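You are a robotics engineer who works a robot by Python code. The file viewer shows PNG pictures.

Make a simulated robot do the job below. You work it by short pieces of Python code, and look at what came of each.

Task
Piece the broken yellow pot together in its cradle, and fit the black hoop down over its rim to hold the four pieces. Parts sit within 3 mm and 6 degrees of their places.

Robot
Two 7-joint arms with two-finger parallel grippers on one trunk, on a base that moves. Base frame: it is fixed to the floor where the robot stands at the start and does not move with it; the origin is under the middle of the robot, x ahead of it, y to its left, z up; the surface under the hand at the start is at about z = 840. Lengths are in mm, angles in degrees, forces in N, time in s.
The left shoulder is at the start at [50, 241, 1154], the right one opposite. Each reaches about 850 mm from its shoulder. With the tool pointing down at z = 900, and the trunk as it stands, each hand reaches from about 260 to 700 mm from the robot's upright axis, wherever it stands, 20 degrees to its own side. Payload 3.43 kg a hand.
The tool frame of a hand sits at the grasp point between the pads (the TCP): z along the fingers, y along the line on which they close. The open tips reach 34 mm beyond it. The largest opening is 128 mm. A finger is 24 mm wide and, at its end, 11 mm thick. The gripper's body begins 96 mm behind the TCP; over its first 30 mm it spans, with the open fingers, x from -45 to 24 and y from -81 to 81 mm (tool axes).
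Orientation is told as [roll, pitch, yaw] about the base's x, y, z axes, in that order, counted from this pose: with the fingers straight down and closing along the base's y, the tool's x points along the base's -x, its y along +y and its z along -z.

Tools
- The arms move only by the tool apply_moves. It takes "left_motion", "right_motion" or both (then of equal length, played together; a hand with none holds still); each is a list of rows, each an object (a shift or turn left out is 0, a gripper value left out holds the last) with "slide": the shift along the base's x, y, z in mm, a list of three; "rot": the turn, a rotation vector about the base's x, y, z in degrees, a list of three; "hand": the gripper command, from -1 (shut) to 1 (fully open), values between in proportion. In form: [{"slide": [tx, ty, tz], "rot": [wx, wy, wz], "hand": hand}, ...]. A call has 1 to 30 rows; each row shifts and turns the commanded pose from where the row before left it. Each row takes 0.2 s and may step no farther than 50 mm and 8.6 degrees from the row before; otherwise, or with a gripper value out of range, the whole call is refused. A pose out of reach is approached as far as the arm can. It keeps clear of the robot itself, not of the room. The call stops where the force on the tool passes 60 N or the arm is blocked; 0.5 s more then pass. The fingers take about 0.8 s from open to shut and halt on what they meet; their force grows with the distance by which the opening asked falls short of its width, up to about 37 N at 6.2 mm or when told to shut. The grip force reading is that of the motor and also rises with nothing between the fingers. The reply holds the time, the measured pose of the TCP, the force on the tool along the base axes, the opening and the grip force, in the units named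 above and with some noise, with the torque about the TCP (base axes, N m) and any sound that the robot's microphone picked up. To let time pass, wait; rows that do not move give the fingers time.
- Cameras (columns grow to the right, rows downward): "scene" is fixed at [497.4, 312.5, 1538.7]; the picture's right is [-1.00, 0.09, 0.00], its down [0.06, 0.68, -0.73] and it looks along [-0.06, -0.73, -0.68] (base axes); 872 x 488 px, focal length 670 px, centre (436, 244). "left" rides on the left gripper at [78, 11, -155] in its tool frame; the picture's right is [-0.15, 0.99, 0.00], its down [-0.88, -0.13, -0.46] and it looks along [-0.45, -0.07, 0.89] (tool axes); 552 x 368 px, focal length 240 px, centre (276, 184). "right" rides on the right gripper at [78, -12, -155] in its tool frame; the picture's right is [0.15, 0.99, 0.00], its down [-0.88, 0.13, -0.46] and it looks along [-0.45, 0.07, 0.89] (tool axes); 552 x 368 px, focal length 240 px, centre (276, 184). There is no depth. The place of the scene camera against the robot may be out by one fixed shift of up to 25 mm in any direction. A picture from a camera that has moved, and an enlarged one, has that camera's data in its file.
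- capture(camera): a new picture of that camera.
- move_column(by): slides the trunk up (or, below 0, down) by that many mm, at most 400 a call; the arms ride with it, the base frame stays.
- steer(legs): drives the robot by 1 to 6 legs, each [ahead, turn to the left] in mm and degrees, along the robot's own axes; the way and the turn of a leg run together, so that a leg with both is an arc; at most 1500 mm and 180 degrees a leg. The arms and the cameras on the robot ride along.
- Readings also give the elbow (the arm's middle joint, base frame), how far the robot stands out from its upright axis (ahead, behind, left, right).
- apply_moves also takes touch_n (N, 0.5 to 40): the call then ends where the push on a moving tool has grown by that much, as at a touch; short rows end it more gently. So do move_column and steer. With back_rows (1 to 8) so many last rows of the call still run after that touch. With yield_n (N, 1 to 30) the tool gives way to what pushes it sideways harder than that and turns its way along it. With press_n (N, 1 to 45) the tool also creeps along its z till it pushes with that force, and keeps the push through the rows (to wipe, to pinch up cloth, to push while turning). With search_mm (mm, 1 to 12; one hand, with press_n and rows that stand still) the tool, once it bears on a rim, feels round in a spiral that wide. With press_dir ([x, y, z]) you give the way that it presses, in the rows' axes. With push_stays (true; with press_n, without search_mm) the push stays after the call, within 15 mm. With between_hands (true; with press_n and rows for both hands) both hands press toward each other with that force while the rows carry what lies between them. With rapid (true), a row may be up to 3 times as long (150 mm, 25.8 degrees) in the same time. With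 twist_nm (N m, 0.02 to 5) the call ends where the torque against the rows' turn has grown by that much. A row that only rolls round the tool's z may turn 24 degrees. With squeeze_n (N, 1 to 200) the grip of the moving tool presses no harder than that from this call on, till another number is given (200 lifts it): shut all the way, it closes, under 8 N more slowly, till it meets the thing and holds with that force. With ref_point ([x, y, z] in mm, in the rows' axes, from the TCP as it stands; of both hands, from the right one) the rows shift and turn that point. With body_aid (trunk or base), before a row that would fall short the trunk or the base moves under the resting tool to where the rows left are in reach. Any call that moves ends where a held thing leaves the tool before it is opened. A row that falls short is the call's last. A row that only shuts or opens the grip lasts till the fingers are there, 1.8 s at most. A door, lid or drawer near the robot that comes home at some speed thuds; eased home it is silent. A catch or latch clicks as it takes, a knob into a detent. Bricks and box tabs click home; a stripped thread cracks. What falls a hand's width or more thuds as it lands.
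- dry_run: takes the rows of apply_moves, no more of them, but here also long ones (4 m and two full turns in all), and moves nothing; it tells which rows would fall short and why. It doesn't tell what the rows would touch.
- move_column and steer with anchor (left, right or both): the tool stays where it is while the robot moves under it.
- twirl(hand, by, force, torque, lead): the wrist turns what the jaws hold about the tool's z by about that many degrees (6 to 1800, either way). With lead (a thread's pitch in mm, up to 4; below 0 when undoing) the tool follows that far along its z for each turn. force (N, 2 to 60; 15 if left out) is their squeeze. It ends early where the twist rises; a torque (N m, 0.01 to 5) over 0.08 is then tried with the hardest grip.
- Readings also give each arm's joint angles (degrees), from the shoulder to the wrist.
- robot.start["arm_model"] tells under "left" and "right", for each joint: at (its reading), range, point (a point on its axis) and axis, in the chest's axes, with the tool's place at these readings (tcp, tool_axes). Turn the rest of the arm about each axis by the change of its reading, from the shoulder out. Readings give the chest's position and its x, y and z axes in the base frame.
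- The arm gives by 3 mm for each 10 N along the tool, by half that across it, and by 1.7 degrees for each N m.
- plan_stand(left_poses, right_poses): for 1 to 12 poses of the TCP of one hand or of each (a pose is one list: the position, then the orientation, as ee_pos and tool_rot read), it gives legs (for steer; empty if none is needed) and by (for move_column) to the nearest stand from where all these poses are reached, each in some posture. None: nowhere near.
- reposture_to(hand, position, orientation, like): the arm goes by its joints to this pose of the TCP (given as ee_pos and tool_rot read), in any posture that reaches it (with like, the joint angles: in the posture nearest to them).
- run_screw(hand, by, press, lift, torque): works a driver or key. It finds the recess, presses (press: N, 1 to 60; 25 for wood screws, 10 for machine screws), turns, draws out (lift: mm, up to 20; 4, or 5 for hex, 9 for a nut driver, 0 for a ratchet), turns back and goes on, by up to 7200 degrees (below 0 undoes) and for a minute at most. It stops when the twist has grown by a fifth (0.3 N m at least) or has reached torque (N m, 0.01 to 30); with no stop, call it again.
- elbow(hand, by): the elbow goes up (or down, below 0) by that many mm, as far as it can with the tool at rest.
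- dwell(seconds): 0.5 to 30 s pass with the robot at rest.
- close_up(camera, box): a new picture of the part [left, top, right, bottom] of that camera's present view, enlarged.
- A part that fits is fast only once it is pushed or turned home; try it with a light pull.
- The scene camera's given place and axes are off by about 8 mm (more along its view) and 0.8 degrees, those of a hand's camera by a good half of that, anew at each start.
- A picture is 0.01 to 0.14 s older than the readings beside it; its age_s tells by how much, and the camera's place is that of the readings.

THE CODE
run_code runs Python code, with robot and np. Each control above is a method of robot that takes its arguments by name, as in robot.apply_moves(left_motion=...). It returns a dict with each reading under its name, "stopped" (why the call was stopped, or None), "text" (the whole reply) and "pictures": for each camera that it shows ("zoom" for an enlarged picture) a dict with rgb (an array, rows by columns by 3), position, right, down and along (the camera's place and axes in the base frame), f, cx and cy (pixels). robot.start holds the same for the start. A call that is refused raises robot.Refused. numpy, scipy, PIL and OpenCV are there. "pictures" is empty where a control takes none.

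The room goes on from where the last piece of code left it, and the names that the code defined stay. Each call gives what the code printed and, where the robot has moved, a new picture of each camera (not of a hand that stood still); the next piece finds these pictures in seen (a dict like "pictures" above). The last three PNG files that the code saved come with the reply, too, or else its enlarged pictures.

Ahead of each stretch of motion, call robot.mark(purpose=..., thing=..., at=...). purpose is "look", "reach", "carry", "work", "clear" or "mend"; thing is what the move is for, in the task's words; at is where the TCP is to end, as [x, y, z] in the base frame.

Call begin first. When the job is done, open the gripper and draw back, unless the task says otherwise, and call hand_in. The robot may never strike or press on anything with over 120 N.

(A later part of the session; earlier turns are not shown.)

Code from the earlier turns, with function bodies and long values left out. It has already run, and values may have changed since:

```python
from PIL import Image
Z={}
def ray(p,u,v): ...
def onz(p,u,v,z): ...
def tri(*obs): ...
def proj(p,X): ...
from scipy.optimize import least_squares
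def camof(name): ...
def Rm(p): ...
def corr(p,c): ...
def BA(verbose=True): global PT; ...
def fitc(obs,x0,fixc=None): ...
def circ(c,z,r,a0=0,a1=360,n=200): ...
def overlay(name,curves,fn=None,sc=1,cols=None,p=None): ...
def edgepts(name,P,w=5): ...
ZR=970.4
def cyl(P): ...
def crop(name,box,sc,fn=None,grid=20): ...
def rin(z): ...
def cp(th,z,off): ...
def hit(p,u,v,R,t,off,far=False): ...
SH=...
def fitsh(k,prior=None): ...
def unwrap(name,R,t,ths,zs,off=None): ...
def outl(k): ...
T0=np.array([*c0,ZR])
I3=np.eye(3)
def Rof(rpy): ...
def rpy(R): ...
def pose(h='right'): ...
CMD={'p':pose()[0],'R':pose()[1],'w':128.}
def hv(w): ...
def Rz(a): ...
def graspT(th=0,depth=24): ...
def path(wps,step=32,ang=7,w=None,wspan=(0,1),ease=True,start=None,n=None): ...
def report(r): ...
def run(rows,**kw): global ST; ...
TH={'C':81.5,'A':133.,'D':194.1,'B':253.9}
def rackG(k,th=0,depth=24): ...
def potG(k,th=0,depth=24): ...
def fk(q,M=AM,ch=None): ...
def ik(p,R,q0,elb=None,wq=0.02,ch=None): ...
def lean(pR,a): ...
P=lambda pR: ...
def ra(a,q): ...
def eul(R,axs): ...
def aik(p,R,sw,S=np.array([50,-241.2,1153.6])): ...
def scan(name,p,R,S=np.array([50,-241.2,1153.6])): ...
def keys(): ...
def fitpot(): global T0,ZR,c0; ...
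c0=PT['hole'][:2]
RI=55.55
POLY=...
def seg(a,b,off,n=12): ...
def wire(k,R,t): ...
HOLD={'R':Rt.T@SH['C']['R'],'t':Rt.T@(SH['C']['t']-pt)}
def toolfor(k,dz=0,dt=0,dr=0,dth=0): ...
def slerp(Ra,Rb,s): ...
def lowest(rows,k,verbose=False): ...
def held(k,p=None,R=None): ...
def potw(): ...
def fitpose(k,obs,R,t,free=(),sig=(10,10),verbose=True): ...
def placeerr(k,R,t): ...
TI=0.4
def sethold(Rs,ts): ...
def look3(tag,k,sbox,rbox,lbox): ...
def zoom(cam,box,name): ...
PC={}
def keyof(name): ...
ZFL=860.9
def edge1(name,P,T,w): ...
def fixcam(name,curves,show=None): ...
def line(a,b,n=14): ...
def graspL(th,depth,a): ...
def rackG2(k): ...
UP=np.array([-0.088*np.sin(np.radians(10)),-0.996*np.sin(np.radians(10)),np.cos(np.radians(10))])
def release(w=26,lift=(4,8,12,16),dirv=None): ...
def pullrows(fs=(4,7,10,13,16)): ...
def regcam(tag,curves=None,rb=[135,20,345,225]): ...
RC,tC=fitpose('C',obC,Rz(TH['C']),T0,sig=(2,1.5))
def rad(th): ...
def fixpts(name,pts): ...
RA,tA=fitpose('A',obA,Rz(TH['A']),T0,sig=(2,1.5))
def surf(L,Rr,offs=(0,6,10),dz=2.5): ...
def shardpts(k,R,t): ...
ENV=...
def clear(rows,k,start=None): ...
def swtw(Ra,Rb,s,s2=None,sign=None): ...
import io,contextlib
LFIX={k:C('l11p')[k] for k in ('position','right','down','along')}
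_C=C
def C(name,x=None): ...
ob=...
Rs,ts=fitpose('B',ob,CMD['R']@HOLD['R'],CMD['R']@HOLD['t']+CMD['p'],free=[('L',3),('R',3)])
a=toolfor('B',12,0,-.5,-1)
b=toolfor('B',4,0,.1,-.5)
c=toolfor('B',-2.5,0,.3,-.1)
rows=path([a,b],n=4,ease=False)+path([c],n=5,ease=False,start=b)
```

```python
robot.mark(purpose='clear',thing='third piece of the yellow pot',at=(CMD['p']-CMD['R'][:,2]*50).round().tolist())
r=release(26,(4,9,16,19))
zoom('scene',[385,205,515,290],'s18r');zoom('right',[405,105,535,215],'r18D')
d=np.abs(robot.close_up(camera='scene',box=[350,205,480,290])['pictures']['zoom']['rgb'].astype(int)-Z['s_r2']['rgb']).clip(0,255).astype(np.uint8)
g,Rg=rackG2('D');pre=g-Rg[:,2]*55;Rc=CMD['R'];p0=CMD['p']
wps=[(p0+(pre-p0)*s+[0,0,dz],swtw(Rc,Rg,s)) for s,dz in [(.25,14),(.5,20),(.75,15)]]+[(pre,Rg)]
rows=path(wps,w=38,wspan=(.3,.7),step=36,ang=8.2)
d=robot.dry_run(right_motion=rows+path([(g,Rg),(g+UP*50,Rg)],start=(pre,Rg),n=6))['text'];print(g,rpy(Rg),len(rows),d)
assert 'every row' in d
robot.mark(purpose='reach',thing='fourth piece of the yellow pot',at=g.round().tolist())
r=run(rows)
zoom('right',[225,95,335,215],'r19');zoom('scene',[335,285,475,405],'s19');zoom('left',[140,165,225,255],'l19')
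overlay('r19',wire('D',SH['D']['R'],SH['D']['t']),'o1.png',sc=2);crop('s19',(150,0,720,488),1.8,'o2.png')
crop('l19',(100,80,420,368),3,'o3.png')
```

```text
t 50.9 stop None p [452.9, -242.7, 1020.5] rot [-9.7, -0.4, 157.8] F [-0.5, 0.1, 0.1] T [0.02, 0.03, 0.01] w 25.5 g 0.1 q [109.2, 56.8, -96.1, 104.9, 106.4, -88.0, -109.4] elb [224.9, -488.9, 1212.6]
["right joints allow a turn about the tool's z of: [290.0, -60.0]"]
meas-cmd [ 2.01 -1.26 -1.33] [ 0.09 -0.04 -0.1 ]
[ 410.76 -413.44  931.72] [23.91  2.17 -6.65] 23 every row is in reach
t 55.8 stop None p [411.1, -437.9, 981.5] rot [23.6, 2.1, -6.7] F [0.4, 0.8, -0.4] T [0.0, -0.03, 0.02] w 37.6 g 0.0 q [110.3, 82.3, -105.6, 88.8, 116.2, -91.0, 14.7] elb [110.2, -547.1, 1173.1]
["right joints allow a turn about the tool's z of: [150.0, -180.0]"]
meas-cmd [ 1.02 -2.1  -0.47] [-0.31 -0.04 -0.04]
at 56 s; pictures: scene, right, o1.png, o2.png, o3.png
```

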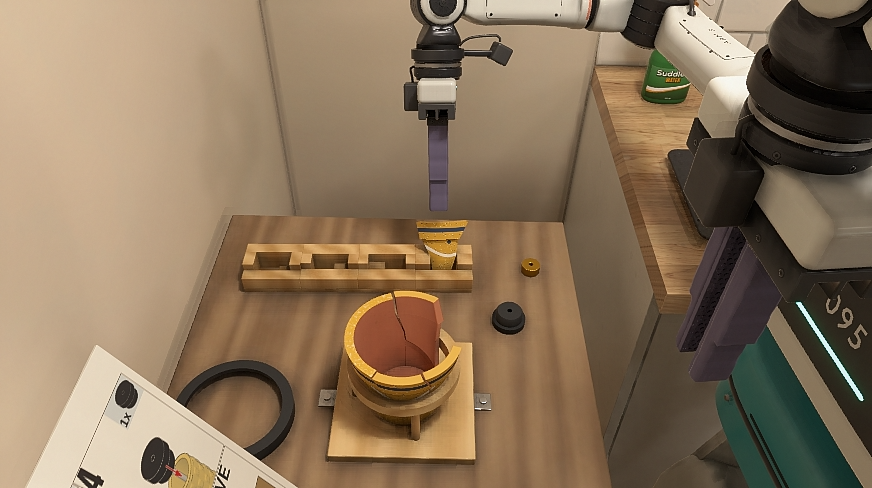

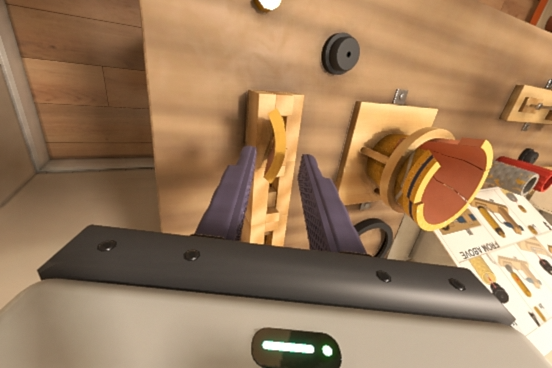

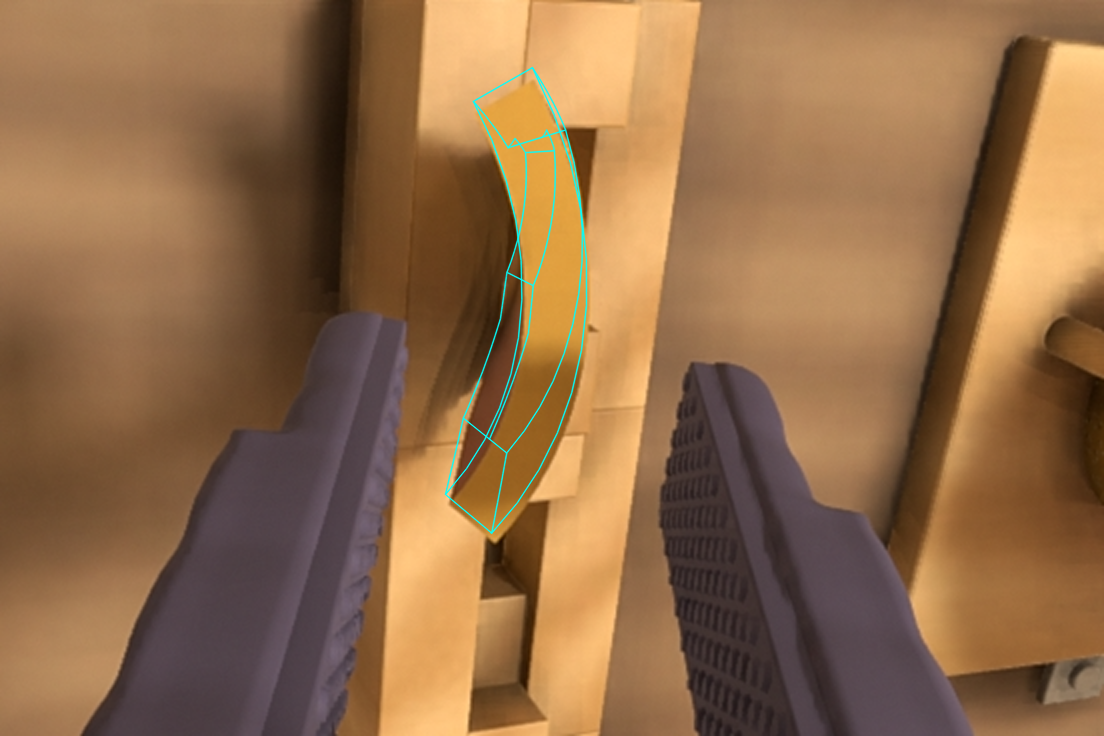

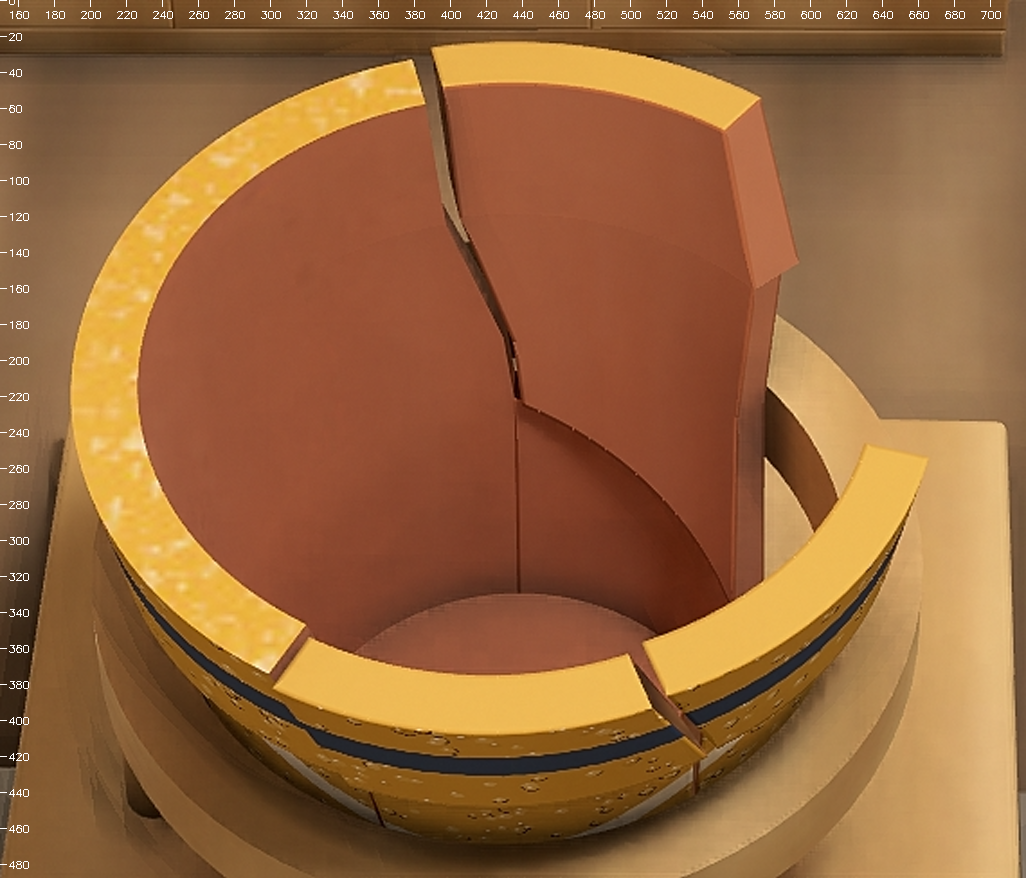

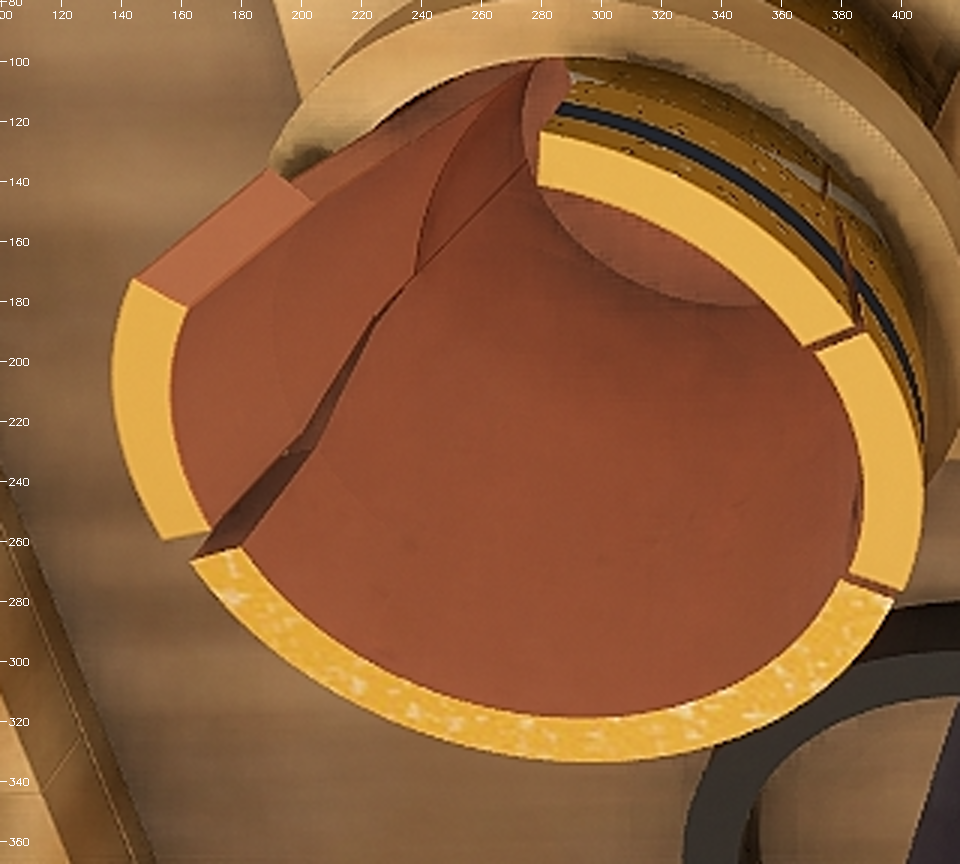

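```python
obB=[('s19',389,26,'R',0,10),('s19',396,49,'R',0,TI),('s19',573,53,'L',0,10),('s19',551,72,'L',0,TI),('s19',593,145,'L',1,10),('s19',569,161,'L',1,TI),('s19',440,224,'R',3,TI),
('l19',144,172,'L',0,10),('l19',162,182,'L',0,TI),('l19',190,135,'L',1,10),('l19',203,147,'L',1,TI),('l19',154,260,'R',0,10),('l19',170,256,'R',0,TI)]
RB,tB=fitpose('B',obB,Rz(TH['B']),T0,sig=(3,3));placeerr('B',RB,tB)
def corners(k,R,t):
    for e in 'LR': print(k,e,[np.round(cyl(R@cp(*POLY[k][e][i],3)+t)-[rin(POLY[k][e][i][1])+3,0,0],1).tolist() for i in range(4)])
corners('B',RB,tB);corners('A',RA,tA);corners('C',RC,tC)
for n,(a,b) in {'stump -y out':((379,33),(163,267)),'stump -y in':((386,57),(180,262)),'stump +y out':((298,374),(398,279)),'A TR out':((665,254),(280,123)),'A TR in':((631,246),(279,141))}.items():
    X,e=tri((C('s19'),*a),(C('l19'),*b));print(n,cyl(X),e)
```

```text
d [-1.85 -2.22 -2.33  5.41 -1.24 -0.6 ] res mm [[0.1, 0.4], [-0.1, -0.1], [-0.3, 0.5], [0.5, 0.2], [0.1, 0.2], [0.1, -0.1], [0.0, -0.1], [-0.1, 0.2], [-0.2, 0.0], [-0.7, 0.1], [0.6, 0.0], [0.1, -0.1], [-0.2, 0.3]]
rot err (radial,tang,z) [-0.29  5.54 -0.6 ]
   mid r,t,z [ 1.22 -1.19 -1.82]
   L0 r,t,z [ 4.81  1.1  -2.  ]
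   L3 r,t,z [-1.33 -3.36  0.84]
   R0 r,t,z [ 4.4  -3.17 -2.27]
   R3 r,t,z [-1.11 -1.05 -1.3 ]
B L [[4.8, -129.7, -2.0], [2.5, -141.9, -26.1], [0.6, -145.8, -51.3], [-1.2, -160.4, -84.8]]
B R [[4.5, -84.0, -2.3], [2.3, -85.3, -27.0], [0.2, -94.7, -51.1], [-1.1, -96.1, -64.3]]
A L [[0.5, 108.0, -0.8], [0.5, 117.6, -26.0], [0.2, 119.9, -50.6], [0.0, 133.7, -90.4]]
A R [[1.4, 160.3, -0.8], [1.2, 162.1, -26.0], [1.0, 174.1, -50.7], [0.8, 175.9, -75.9]]
C L [[1.3, 56.9, -0.9], [0.9, 64.0, -26.0], [0.4, 66.5, -49.7], [0.2, 76.5, -65.7]]
C R [[1.1, 105.4, -0.6], [0.7, 115.3, -25.6], [0.5, 117.8, -50.8], [0.2, 132.5, -89.7]]
stump -y out [ 65.56 -80.51   0.1 ] [0.1, 0.1]
stump -y in [ 55.73 -80.51  -0.03] [0.2, 0.2]
stump +y out [65.74 55.3  -0.65] [0.3, 0.3]
A TR out [ 67.04 160.22  -0.96] [0.2, 0.2]
A TR in [ 57.46 159.99  -0.04] [0.0, 0.0]
at 56 s; pictures: none, as the robot has not moved
```

```python
CMD['p']=CMD['p']+np.array([.6,-1.5,-.7])
POLY['D']={'L':[(-34.6,0),(-33.0,-25.2),(-20.8,-49.9),(-19.3,-75.6)],'R':[(34.6,0),(23.3,-25.2),(20.9,-50.9),(10.2,-86.5)]};TH['D']=194.6
g,Rg=rackG2('D');g=g+Rg[:,1]*0.3
r=run(path([(g,Rg)],step=22,w=28,wspan=(0.3,1)))
r=run([{'hand':-1},{'slide':[0,0,0]}],squeeze_n=28);CMD['w']=0
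sethold(SH['D']['R'],SH['D']['t'])
if 9<r['right_width']<13 and np.linalg.norm(r['right_contact_force'])<8:
    robot.mark(purpose='carry',thing='fourth piece of the yellow pot',at=toolfor('D')[0].round().tolist())
    r=run(pullrows((4,7,10,12,12,5)))
zoom('scene',[380,170,510,280],'s20');zoom('right',[235,95,325,185],'r20');zoom('scene',[335,285,475,405],'s20p')
W=wire('D',CMD['R']@HOLD['R'],CMD['R']@HOLD['t']+CMD['p'])
overlay('s20',W,'o1.png');overlay('r20',W,'o2.png',sc=2)
Image.fromarray((np.abs(Z['s20p']['rgb'].astype(int)-Z['s19']['rgb'])*2).clip(0,255).astype(np.uint8)).save('o3.png')
```

```text
t 57.3 stop None p [411.5, -412.6, 931.0] rot [23.6, 1.9, -6.7] F [0.0, 0.5, -0.1] T [-0.02, 0.0, 0.01] w 28.1 g 0.1 q [104.3, 82.3, -107.5, 93.9, 114.9, -81.4, 15.9] elb [111.4, -547.1, 1165.9]
["right joints allow a turn about the tool's z of: [150.0, -180.0]"]
meas-cmd [ 0.7   0.57 -0.84] [-0.34 -0.24 -0.04]
t 58.5 stop None p [410.7, -413.4, 931.7] rot [23.9, 2.0, -6.8] F [-0.1, 0.5, -0.5] T [-0.04, -0.01, 0.01] w 10.9 g 24.7 q [104.2, 82.4, -107.5, 93.6, 115.3, -81.5, 15.5] elb [111.4, -547.1, 1165.9]
["right joints allow a turn about the tool's z of: [150.0, -180.0]"]
meas-cmd [-0.1  -0.23 -0.14] [-0.03 -0.17 -0.15]
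t 60.0 stop None p [411.4, -422.2, 979.2] rot [23.9, 1.9, -6.7] F [-0.5, -0.5, -0.5] T [-0.01, -0.04, -0.01] w 10.8 g 23.9 q [107.8, 82.4, -102.9, 91.6, 116.0, -89.7, 17.1] elb [106.6, -547.1, 1167.9]
["right joints allow a turn about the tool's z of: [150.0, -190.0]"]
meas-cmd [ 1.36 -0.39 -1.88] [-0.04 -0.27 -0.05]
at 60 s; pictures: scene, right, o1.png, o2.png, o3.png
```

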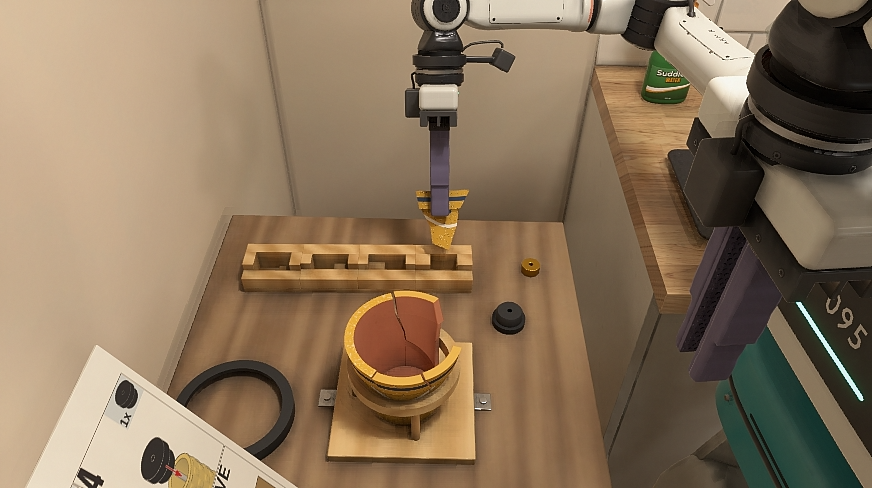

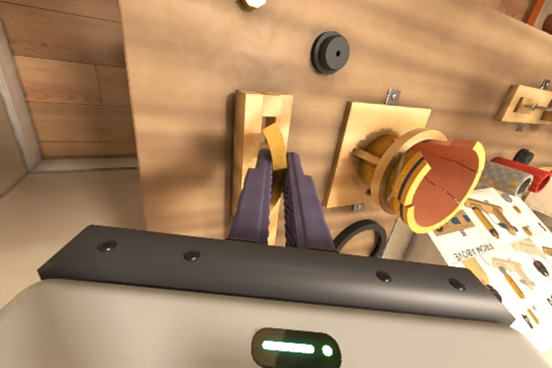

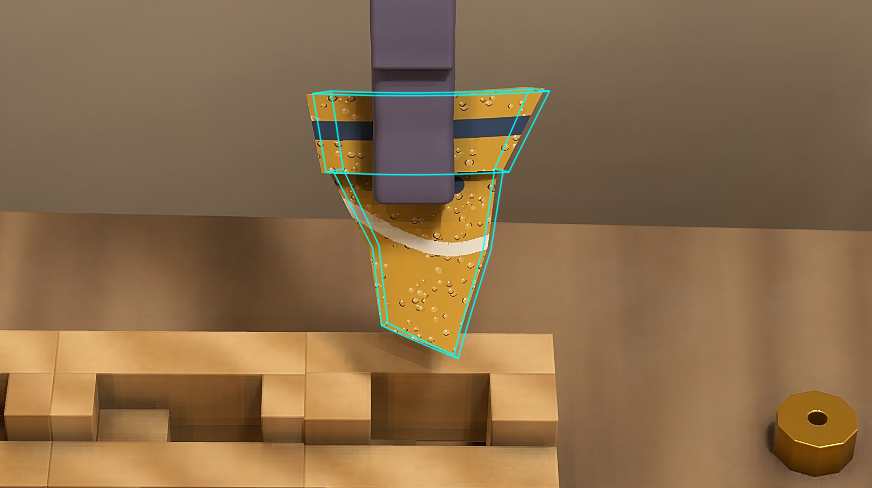

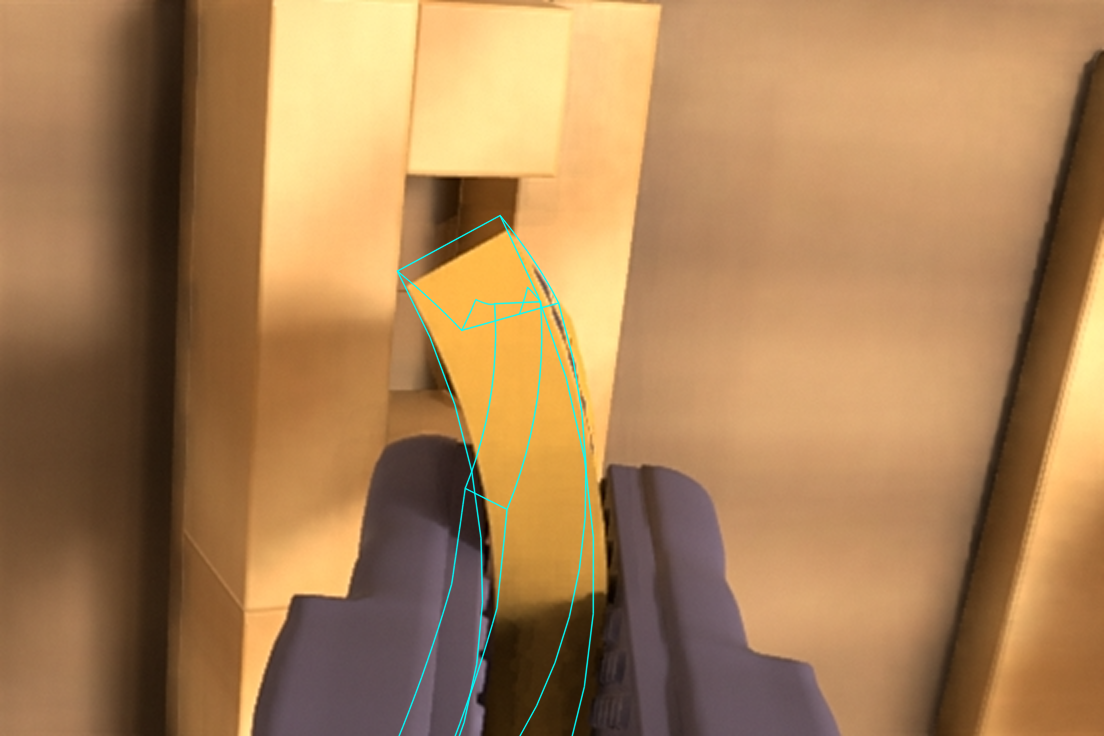

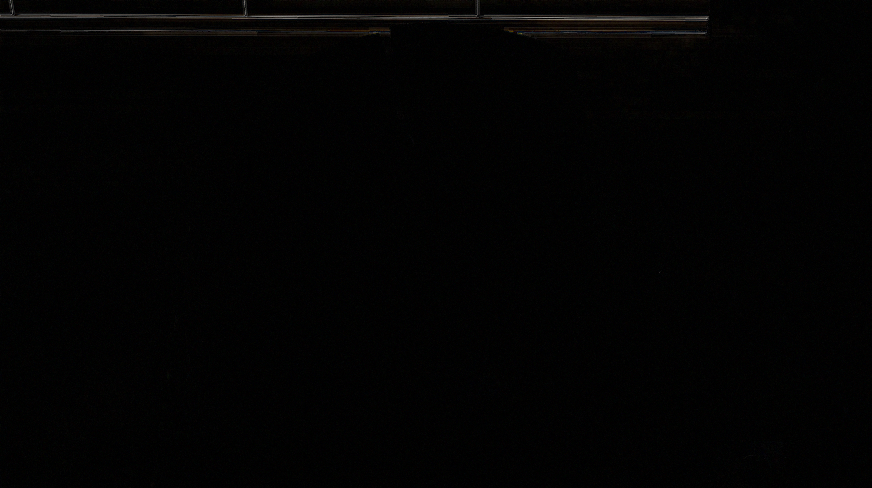

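```python
ENV.pop('Drack');ENV['B']=shardpts('B',RB,tB)
HOLD['t']=HOLD['t']+[-1.0,.3,0]
Rg=CMD['R'];h1=toolfor('D',36,0,0,0);h2=toolfor('D',68,0,4,0);print(h1[0],rpy(h1[1]))
wps=[(np.array([405,-385,1018.]),swtw(Rg,h2[1],.25)),(np.array([397,-310,1052.]),swtw(Rg,h2[1],.6)),(np.array([402,-228,1060.]),swtw(Rg,h2[1],.92)),h2,h1]
rows=path(wps,step=24,ang=7.8);print(len(rows),max(np.linalg.norm(x['rot']) for x in rows))
def clr(rows,k,last=14,start=None):
    b=io.StringIO()
    with contextlib.redirect_stdout(b): clear(rows,k,start)
    print('\n'.join(b.getvalue().replace('np.float64','').split('\n')[-last:]))
clr(rows,'D');print(robot.dry_run(right_motion=rows)['text'])
clr(path([toolfor('D',0)],n=9,ease=False,start=h1),'D',start=h1)
```

```text
[ 418.7  -190.97 1008.13] [ -9.56   0.   101.6 ]
19 7.476104132501098
[ 401. -355. 1036.] [ 10. -12.  36.] low 945.0 {'stump': (110.0), 'ring': (102.6), 'C': (198.3), 'A': (160.1), 'B': (89.7)}
[ 399. -340. 1043.] [  7. -12.  43.] low 952.0 {'stump': (101.0), 'ring': (94.8), 'C': (187.3), 'A': (149.0), 'B': (77.6)}
[ 398. -325. 1048.] [  4. -13.  51.] low 957.0 {'stump': (92.9), 'ring': (87.3), 'C': (174.7), 'A': (137.6), 'B': (65.8)}
[ 397. -310. 1052.] [  1. -12.  58.] low 961.0 {'stump': (84.3), 'ring': (80.0), 'C': (161.5), 'A': (124.9), 'B': (54.0)}
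[ 397. -294. 1055.] [ -2. -11.  66.] low 964.0 {'stump': (78.2), 'ring': (73.0), 'C': (148.6), 'A': (110.8), 'B': (43.4)}
[ 398. -277. 1057.] [-4. -9. 73.] low 966.0 {'stump': (74.0), 'ring': (66.6), 'C': (135.3), 'A': (96.1), 'B': (32.2)}
[ 399. -260. 1059.] [-6. -7. 80.] low 968.0 {'stump': (71.2), 'ring': (59.5), 'C': (121.7), 'A': (81.0), 'B': (23.3)}
[ 400. -243. 1060.] [-8. -5. 87.] low 970.0 {'stump': (69.7), 'ring': (53.6), 'C': (107.2), 'A': (65.6), 'B': (18.0)}
[ 403. -224. 1060.] [-9. -3. 94.] low 970.0 {'stump': (64.5), 'ring': (50.1), 'C': (91.7), 'A': (49.3), 'B': (12.2)}
[ 410. -200. 1050.] [-9. -1. 98.] low 961.0 {'stump': (60.9), 'ring': (40.4), 'C': (66.2), 'A': (24.2), 'B': (16.3)}
[ 416. -191. 1035.] [-10.  -0. 102.] low 946.0 {'stump': (54.4), 'ring': (25.7), 'C': (51.6), 'A': (14.1), 'B': (13.6)}
[ 418. -191. 1018.] [-10.  -0. 102.] low 929.0 {'stump': (47.5), 'ring': (10.3), 'C': (47.0), 'A': (9.5), 'B': (8.8)}
[ 419. -191. 1008.] [-10.  -0. 102.] low 919.0 {'stump': (45.3), 'ring': (6.7), 'C': (45.0), 'A': (5.5), 'B': (5.9)}

every row is in reach
[ 419. -191. 1004.] [-10.   0. 102.] low 915.0 {'stump': (44.6), 'ring': (6.1), 'C': (43.7), 'A': (4.0), 'B': (4.8)}
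[ 419. -191. 1000.] [-10.   0. 102.] low 911.0 {'stump': (43.9), 'ring': (5.4), 'C': (42.4), 'A': (2.3), 'B': (3.4)}
[ 419. -191.  996.] [-10.   0. 102.] low 907.0 {'stump': (43.5), 'ring': (4.7), 'C': (41.1), 'A': (1.3), 'B': (2.6)}
[ 419. -191.  992.] [-10.   0. 102.] low 903.0 {'stump': (42.9), 'ring': (4.1), 'C': (39.8), 'A': (1.5), 'B': (1.9)}
[ 419. -191.  988.] [-10.   0. 102.] low 899.0 {'stump': (42.4), 'ring': (3.4), 'C': (38.5), 'A': (1.1), 'B': (2.0)}
[ 419. -191.  984.] [-10.   0. 102.] low 895.0 {'stump': (41.9), 'ring': (2.7), 'C': (37.2), 'A': (0.8), 'B': (1.6)}
[ 419. -191.  980.] [-10.   0. 102.] low 891.0 {'stump': (41.4), 'ring': (2.1), 'C': (36.0), 'A': (1.5), 'B': (0.8)}
[ 419. -191.  976.] [-10.   0. 102.] low 887.0 {'stump': (40.9), 'ring': (1.4), 'C': (34.7), 'A': (1.8), 'B': (0.9)}
[ 419. -191.  972.] [-10.   0. 102.] low 883.0 {'stump': (40.3), 'ring': (0.8), 'C': (33.5), 'A': (1.1), 'B': (0.2)}
at 60 s; pictures: scene
```

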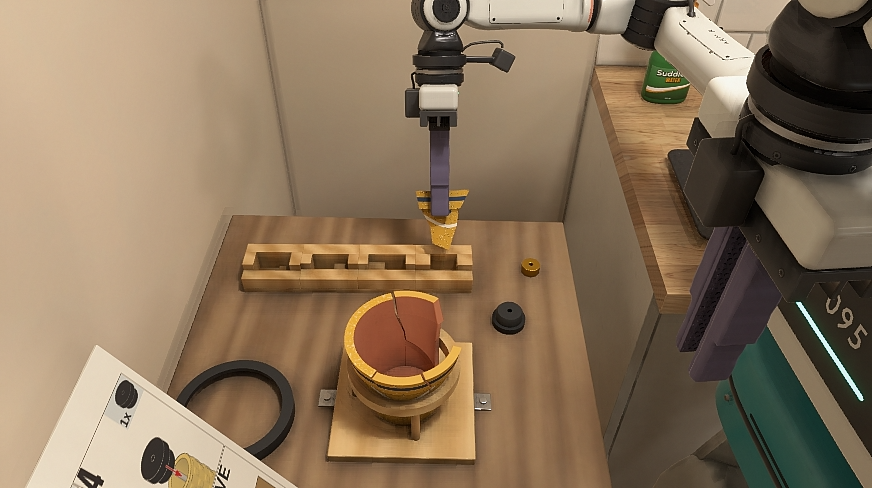

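```python
wps[2]=(np.array([397,-226,1062.]),wps[2][1]);rows=path(wps,step=24,ang=7.8)
r=run(rows)
zoom('scene',[385,285,515,400],'s21');zoom('left',[140,165,225,255],'l21');zoom('right',[200,75,335,185],'r21')
W=wire('D',CMD['R']@HOLD['R'],CMD['R']@HOLD['t']+CMD['p'])
overlay('s21',W+potw(),'o4.png');
crop('s21',(200,0,620,460),2.2,'o1.png');crop('l21',(100,40,380,330),3.2,'o3.png');overlay('r21',W+potw(),'o2.png',sc=2)
```

```text
t 64.4 stop None p [419.2, -191.6, 1008.1] rot [-9.7, -0.3, 101.7] F [0.4, 0.1, -0.1] T [0.0, 0.01, 0.02] w 10.8 g 24.5 q [112.1, 50.9, -99.1, 119.0, 98.2, -84.8, -34.2] elb [246.6, -470.2, 1232.8]
["right joints allow a turn about the tool's z of: [210.0, -130.0]"]
meas-cmd [ 0.5  -0.63 -0.03] [ 0.32 -0.08  0.1 ]
at 64 s; pictures: scene, right, o1.png, o3.png, o2.png
```

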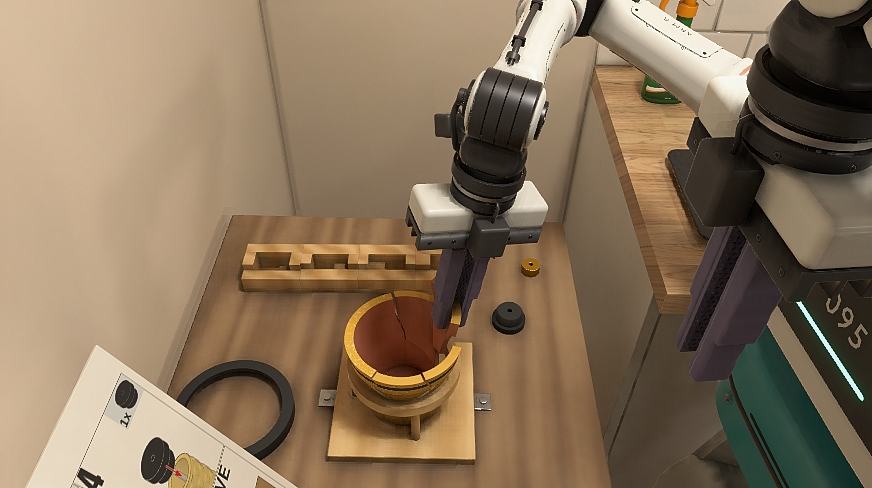

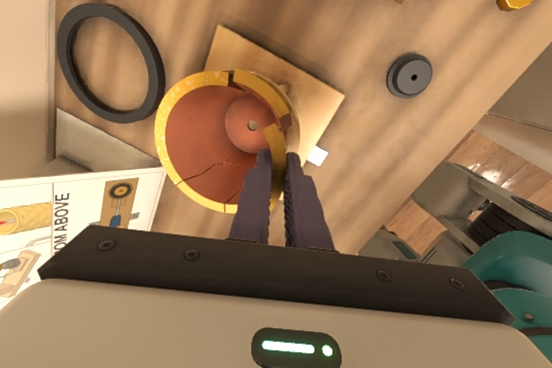

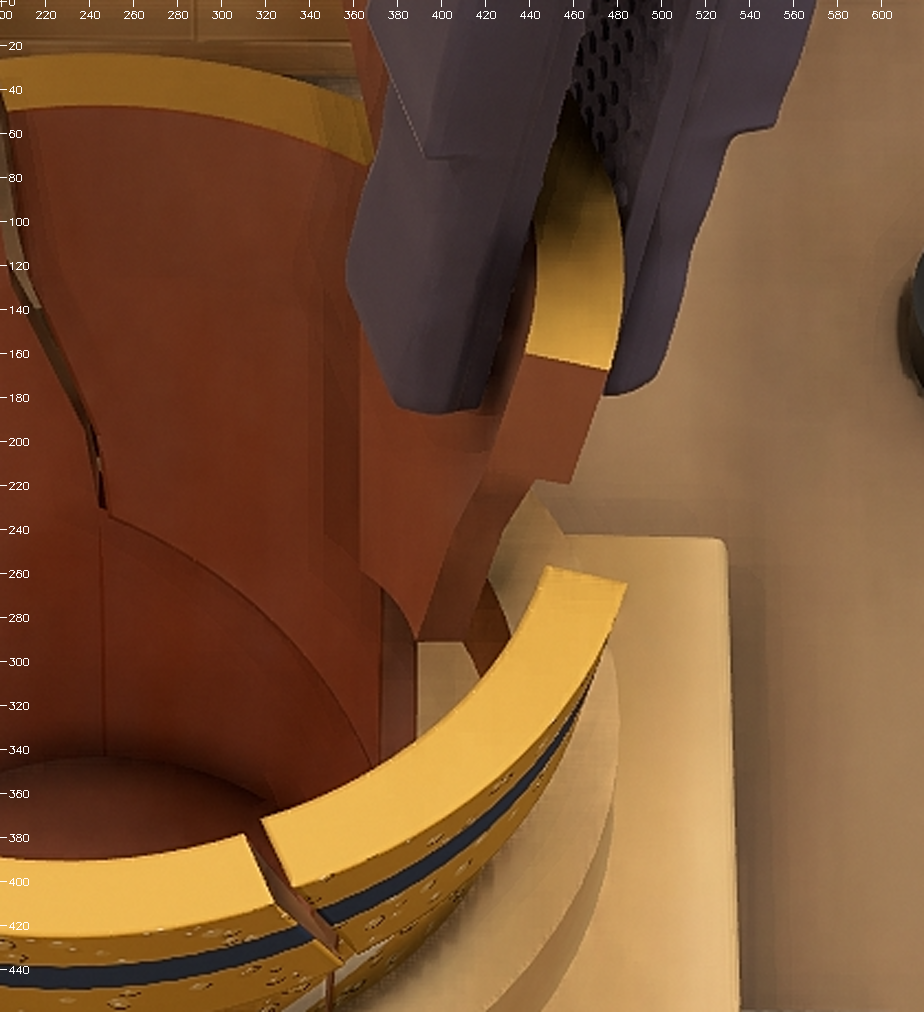

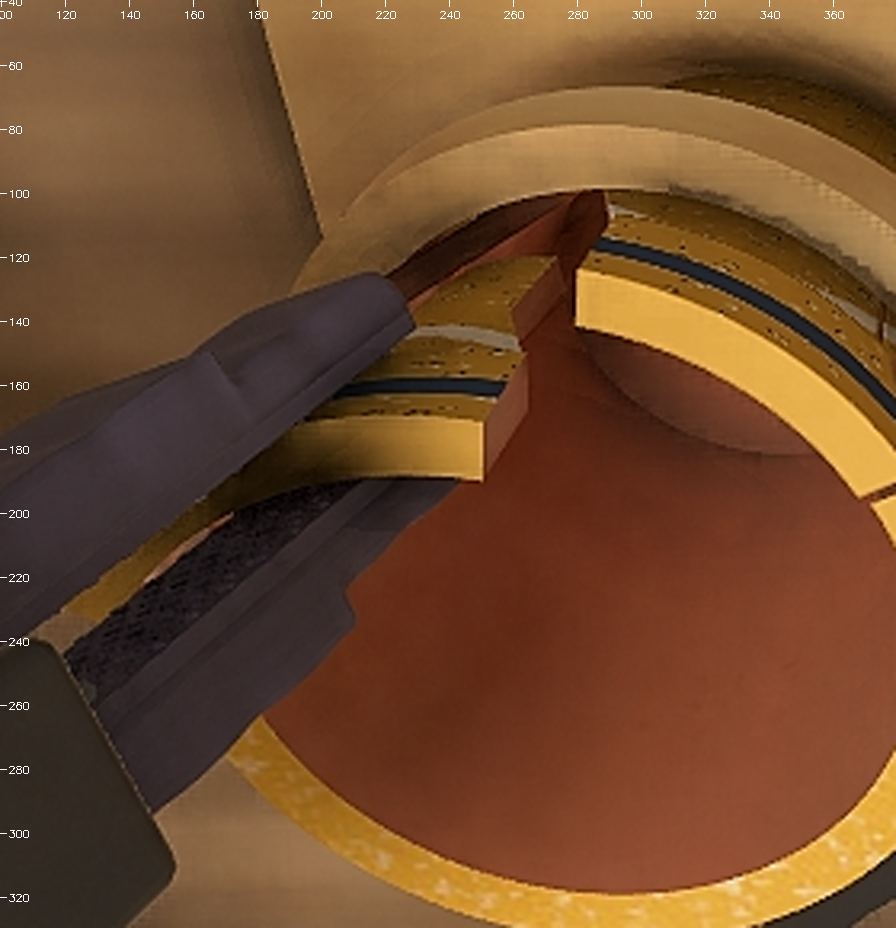

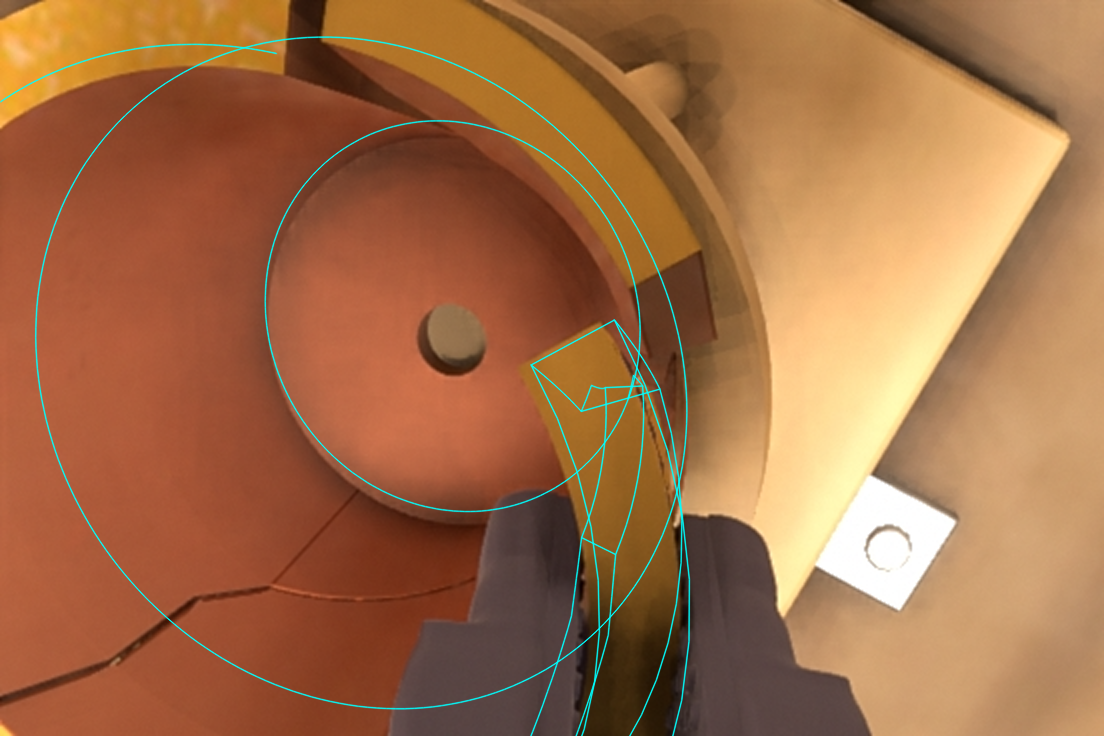

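```python
def fixcam(name,curves,show=None,ws=(4,2.2,1.2,.7),sp=2.,x=None):
    x=np.zeros(6) if x is None else x;k=keyof(name);PC[k]=x
    for wmm in ws:
        E=[]
        for cv in curves:
            mm=np.linalg.norm(cv.mean(0)-Z[name]['position'])/Z[name]['f']
            E+=[e+(mm,) for e in edge1(name,cv,np.gradient(cv,axis=0)*.1,max(wmm/mm,2))]
        X=np.array([e[0] for e in E]);U=np.array([e[1] for e in E]);N=np.array([e[2] for e in E]);M=np.array([e[3] for e in E])
        f=lambda x:np.r_[((proj(C(name,x),X)-U)*N).sum(1)*M/(.25 if wmm<3 else 1),x[:3]/sp,x[3:]/.15]
        s=least_squares(f,x,loss='cauchy');x=s.x;PC[k]=x
    print(name,'cam fix',x,'n',len(E),'med res',np.median(np.abs(s.fun[:-6]))*.25)
    if show: overlay(name,curves,show,sc=2)
    return x
zoom('right',[140,20,350,225],'r21p')
cv21=[circ(c0,ZR,RI+10.1,-79,54,40),circ(c0,ZR,RI,-79,54,40),circ(c0,ZFL,37.5,-60,130,30),circ(c0,ZFL,6.9,0,360,16)]
fixcam('r21p',cv21,'o1.png')
zoom('right',[245,105,305,165],'r21b');crop('r21b',(140,60,400,368),2.5,'o2.png')
zoom('right',[45,0,175,130],'r21h')
```

```text
r21p cam fix [ 1.54 -1.9  -0.32 -0.11  0.12 -0.01] n 122 med res 0.14032315797521533
at 64 s; pictures: r21b.png, o2.png, r21h.png
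```

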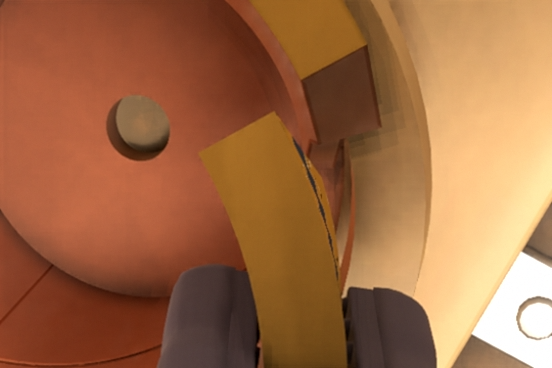

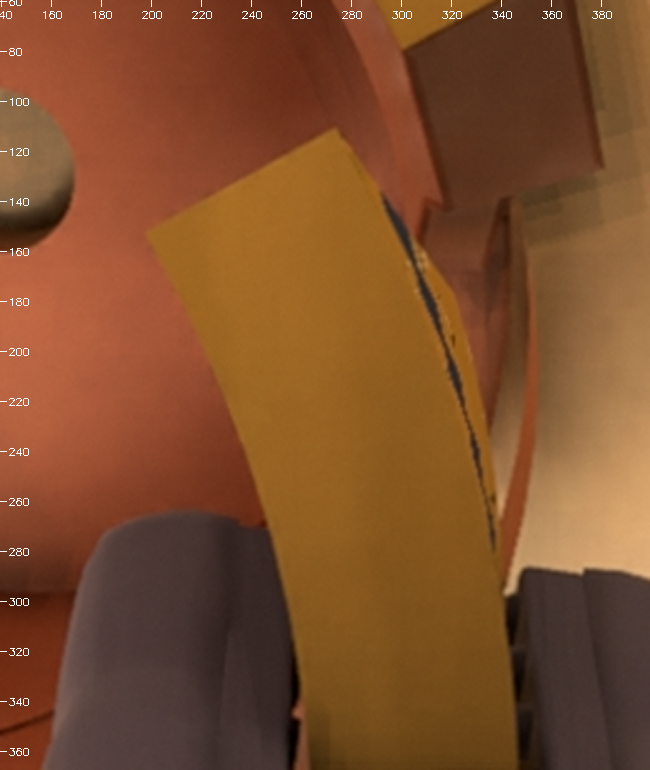

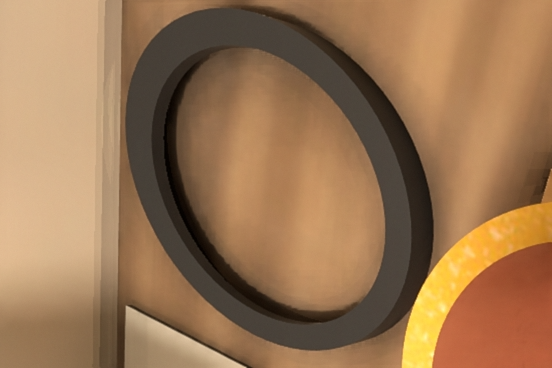

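```python
ob=[('r21b',274,110,'R',0,10),('r21b',198,153,'R',0,TI),('r21b',321,177,'R',1,10),
('s21',476,168,'L',0,10),('s21',439,160,'L',0,TI),('s21',458,219,'L',1,10),('s21',388,291,'L',3,TI),('s21',411,291,'L',3,6),('s21',363,258,'R',3,TI),
('l21',250.5,171,'L',0,10),('l21',250.5,190,'L',0,TI),('l21',264,149.5,'L',1,10),('l21',264.5,167,'L',1,TI),('l21',259,136,'L',2,6),('l21',274,119.5,'L',3,6),('l21',277,131,'L',3,TI)]
Rs,ts=fitpose('D',ob,CMD['R']@HOLD['R'],CMD['R']@HOLD['t']+CMD['p'],free=[('R',3),('L',3)]);placeerr('D',Rs,ts);print(POLY['D'])
obB2=[('r21b',367,44,'L',0,10),('r21b',301,79,'L',0,TI),('r21b',381,126,'L',1,10),('r21b',319,143,'L',1,TI),('r21',162,21,'R',0,TI)]
RB2,tB2=fitpose('B',obB+obB2,RB,tB,sig=(3,3));corners('B',RB2,tB2)
```

```text
d [ 2.18 -1.92  1.19 -0.91 -0.    0.48 -0.55  0.87 -0.12  1.32] res mm [[-0.0, 0.4], [0.3, 0.1], [-0.2, -0.5], [0.0, -0.0], [0.0, 0.1], [-0.1, 0.6], [0.7, 0.1], [-0.0, 0.1], [-0.0, 0.0], [-0.3, 0.3], [-0.4, -0.4], [0.3, 0.2], [0.2, -0.1], [-0.2, 0.7], [0.0, 0.6], [-0.2, -0.7]]
rot err (radial,tang,z) [ 0.88 -0.23  0.47]
   mid r,t,z [-1.57  2.59 37.17]
   L0 r,t,z [-2.3   0.79 36.64]
   L3 r,t,z [-2.25  2.44 36.91]
   R0 r,t,z [-0.54  2.73 37.66]
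   R3 r,t,z [-0.89  3.42 37.26]
{'L': [(-34.6, 0), (-33.0, -25.2), (-20.8, -49.9), (np.float64(-19.41532456703083), np.float64(-74.27936835614076))], 'R': [(34.6, 0), (23.3, -25.2), (20.9, -50.9), (np.float64(9.647048714081299), np.float64(-85.62808739129564))]}
d [-0.03  0.25  0.19  0.24 -0.06 -0.06] res mm [[0.2, 0.4], [-0.0, -0.1], [-0.2, 0.6], [0.6, 0.1], [0.1, 0.3], [0.1, -0.0], [0.0, 0.0], [0.0, 0.2], [-0.1, 0.1], [-0.5, 0.2], [0.8, 0.1], [0.1, -0.1], [-0.2, 0.4], [-0.0, 0.1], [0.3, 0.0], [0.1, -0.0], [0.3, -0.0], [-0.4, -0.5]]
B L [[4.7, -129.8, -1.8], [2.3, -142.1, -25.9], [0.4, -146.2, -51.1], [-1.4, -161.0, -84.5]]
B R [[4.4, -84.0, -2.1], [2.0, -85.3, -26.8], [-0.2, -94.8, -50.8], [-1.5, -96.2, -64.1]]
at 64 s; pictures: none, as the robot has not moved
```

```python
sethold(Rs,ts)
a=toolfor('D',28,0,1,0);b=toolfor('D',19,0,1,0);c=toolfor('D',11,0,.8,0)
rows=path([a],n=3,ease=False)+path([b,c],n=6,ease=False,start=a)
r=run(rows,touch_n=5)
zoom('scene',[385,285,515,400],'s22');zoom('left',[140,165,225,255],'l22');zoom('right',[200,65,335,185],'r22')
crop('s22',(150,0,570,460),2.2,'o1.png');crop('l22',(100,40,380,330),3.2,'o3.png');crop('r22',(80,0,460,368),2.4,'o2.png')
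```

```text
t 66.5 stop None p [417.5, -190.4, 981.8] rot [-9.9, -1.1, 101.0] F [-0.6, 0.4, -0.2] T [-0.03, 0.04, 0.01] w 10.8 g 24.7 q [110.7, 51.7, -101.9, 121.1, 95.4, -81.0, -32.5] elb [244.3, -473.1, 1223.6]
["right joints allow a turn about the tool's z of: [200.0, -140.0]"]
meas-cmd [ 1.74 -0.8  -0.18] [ 0.24 -0.12 -0.13]
at 67 s; pictures: scene, right, o1.png, o3.png, o2.png
```

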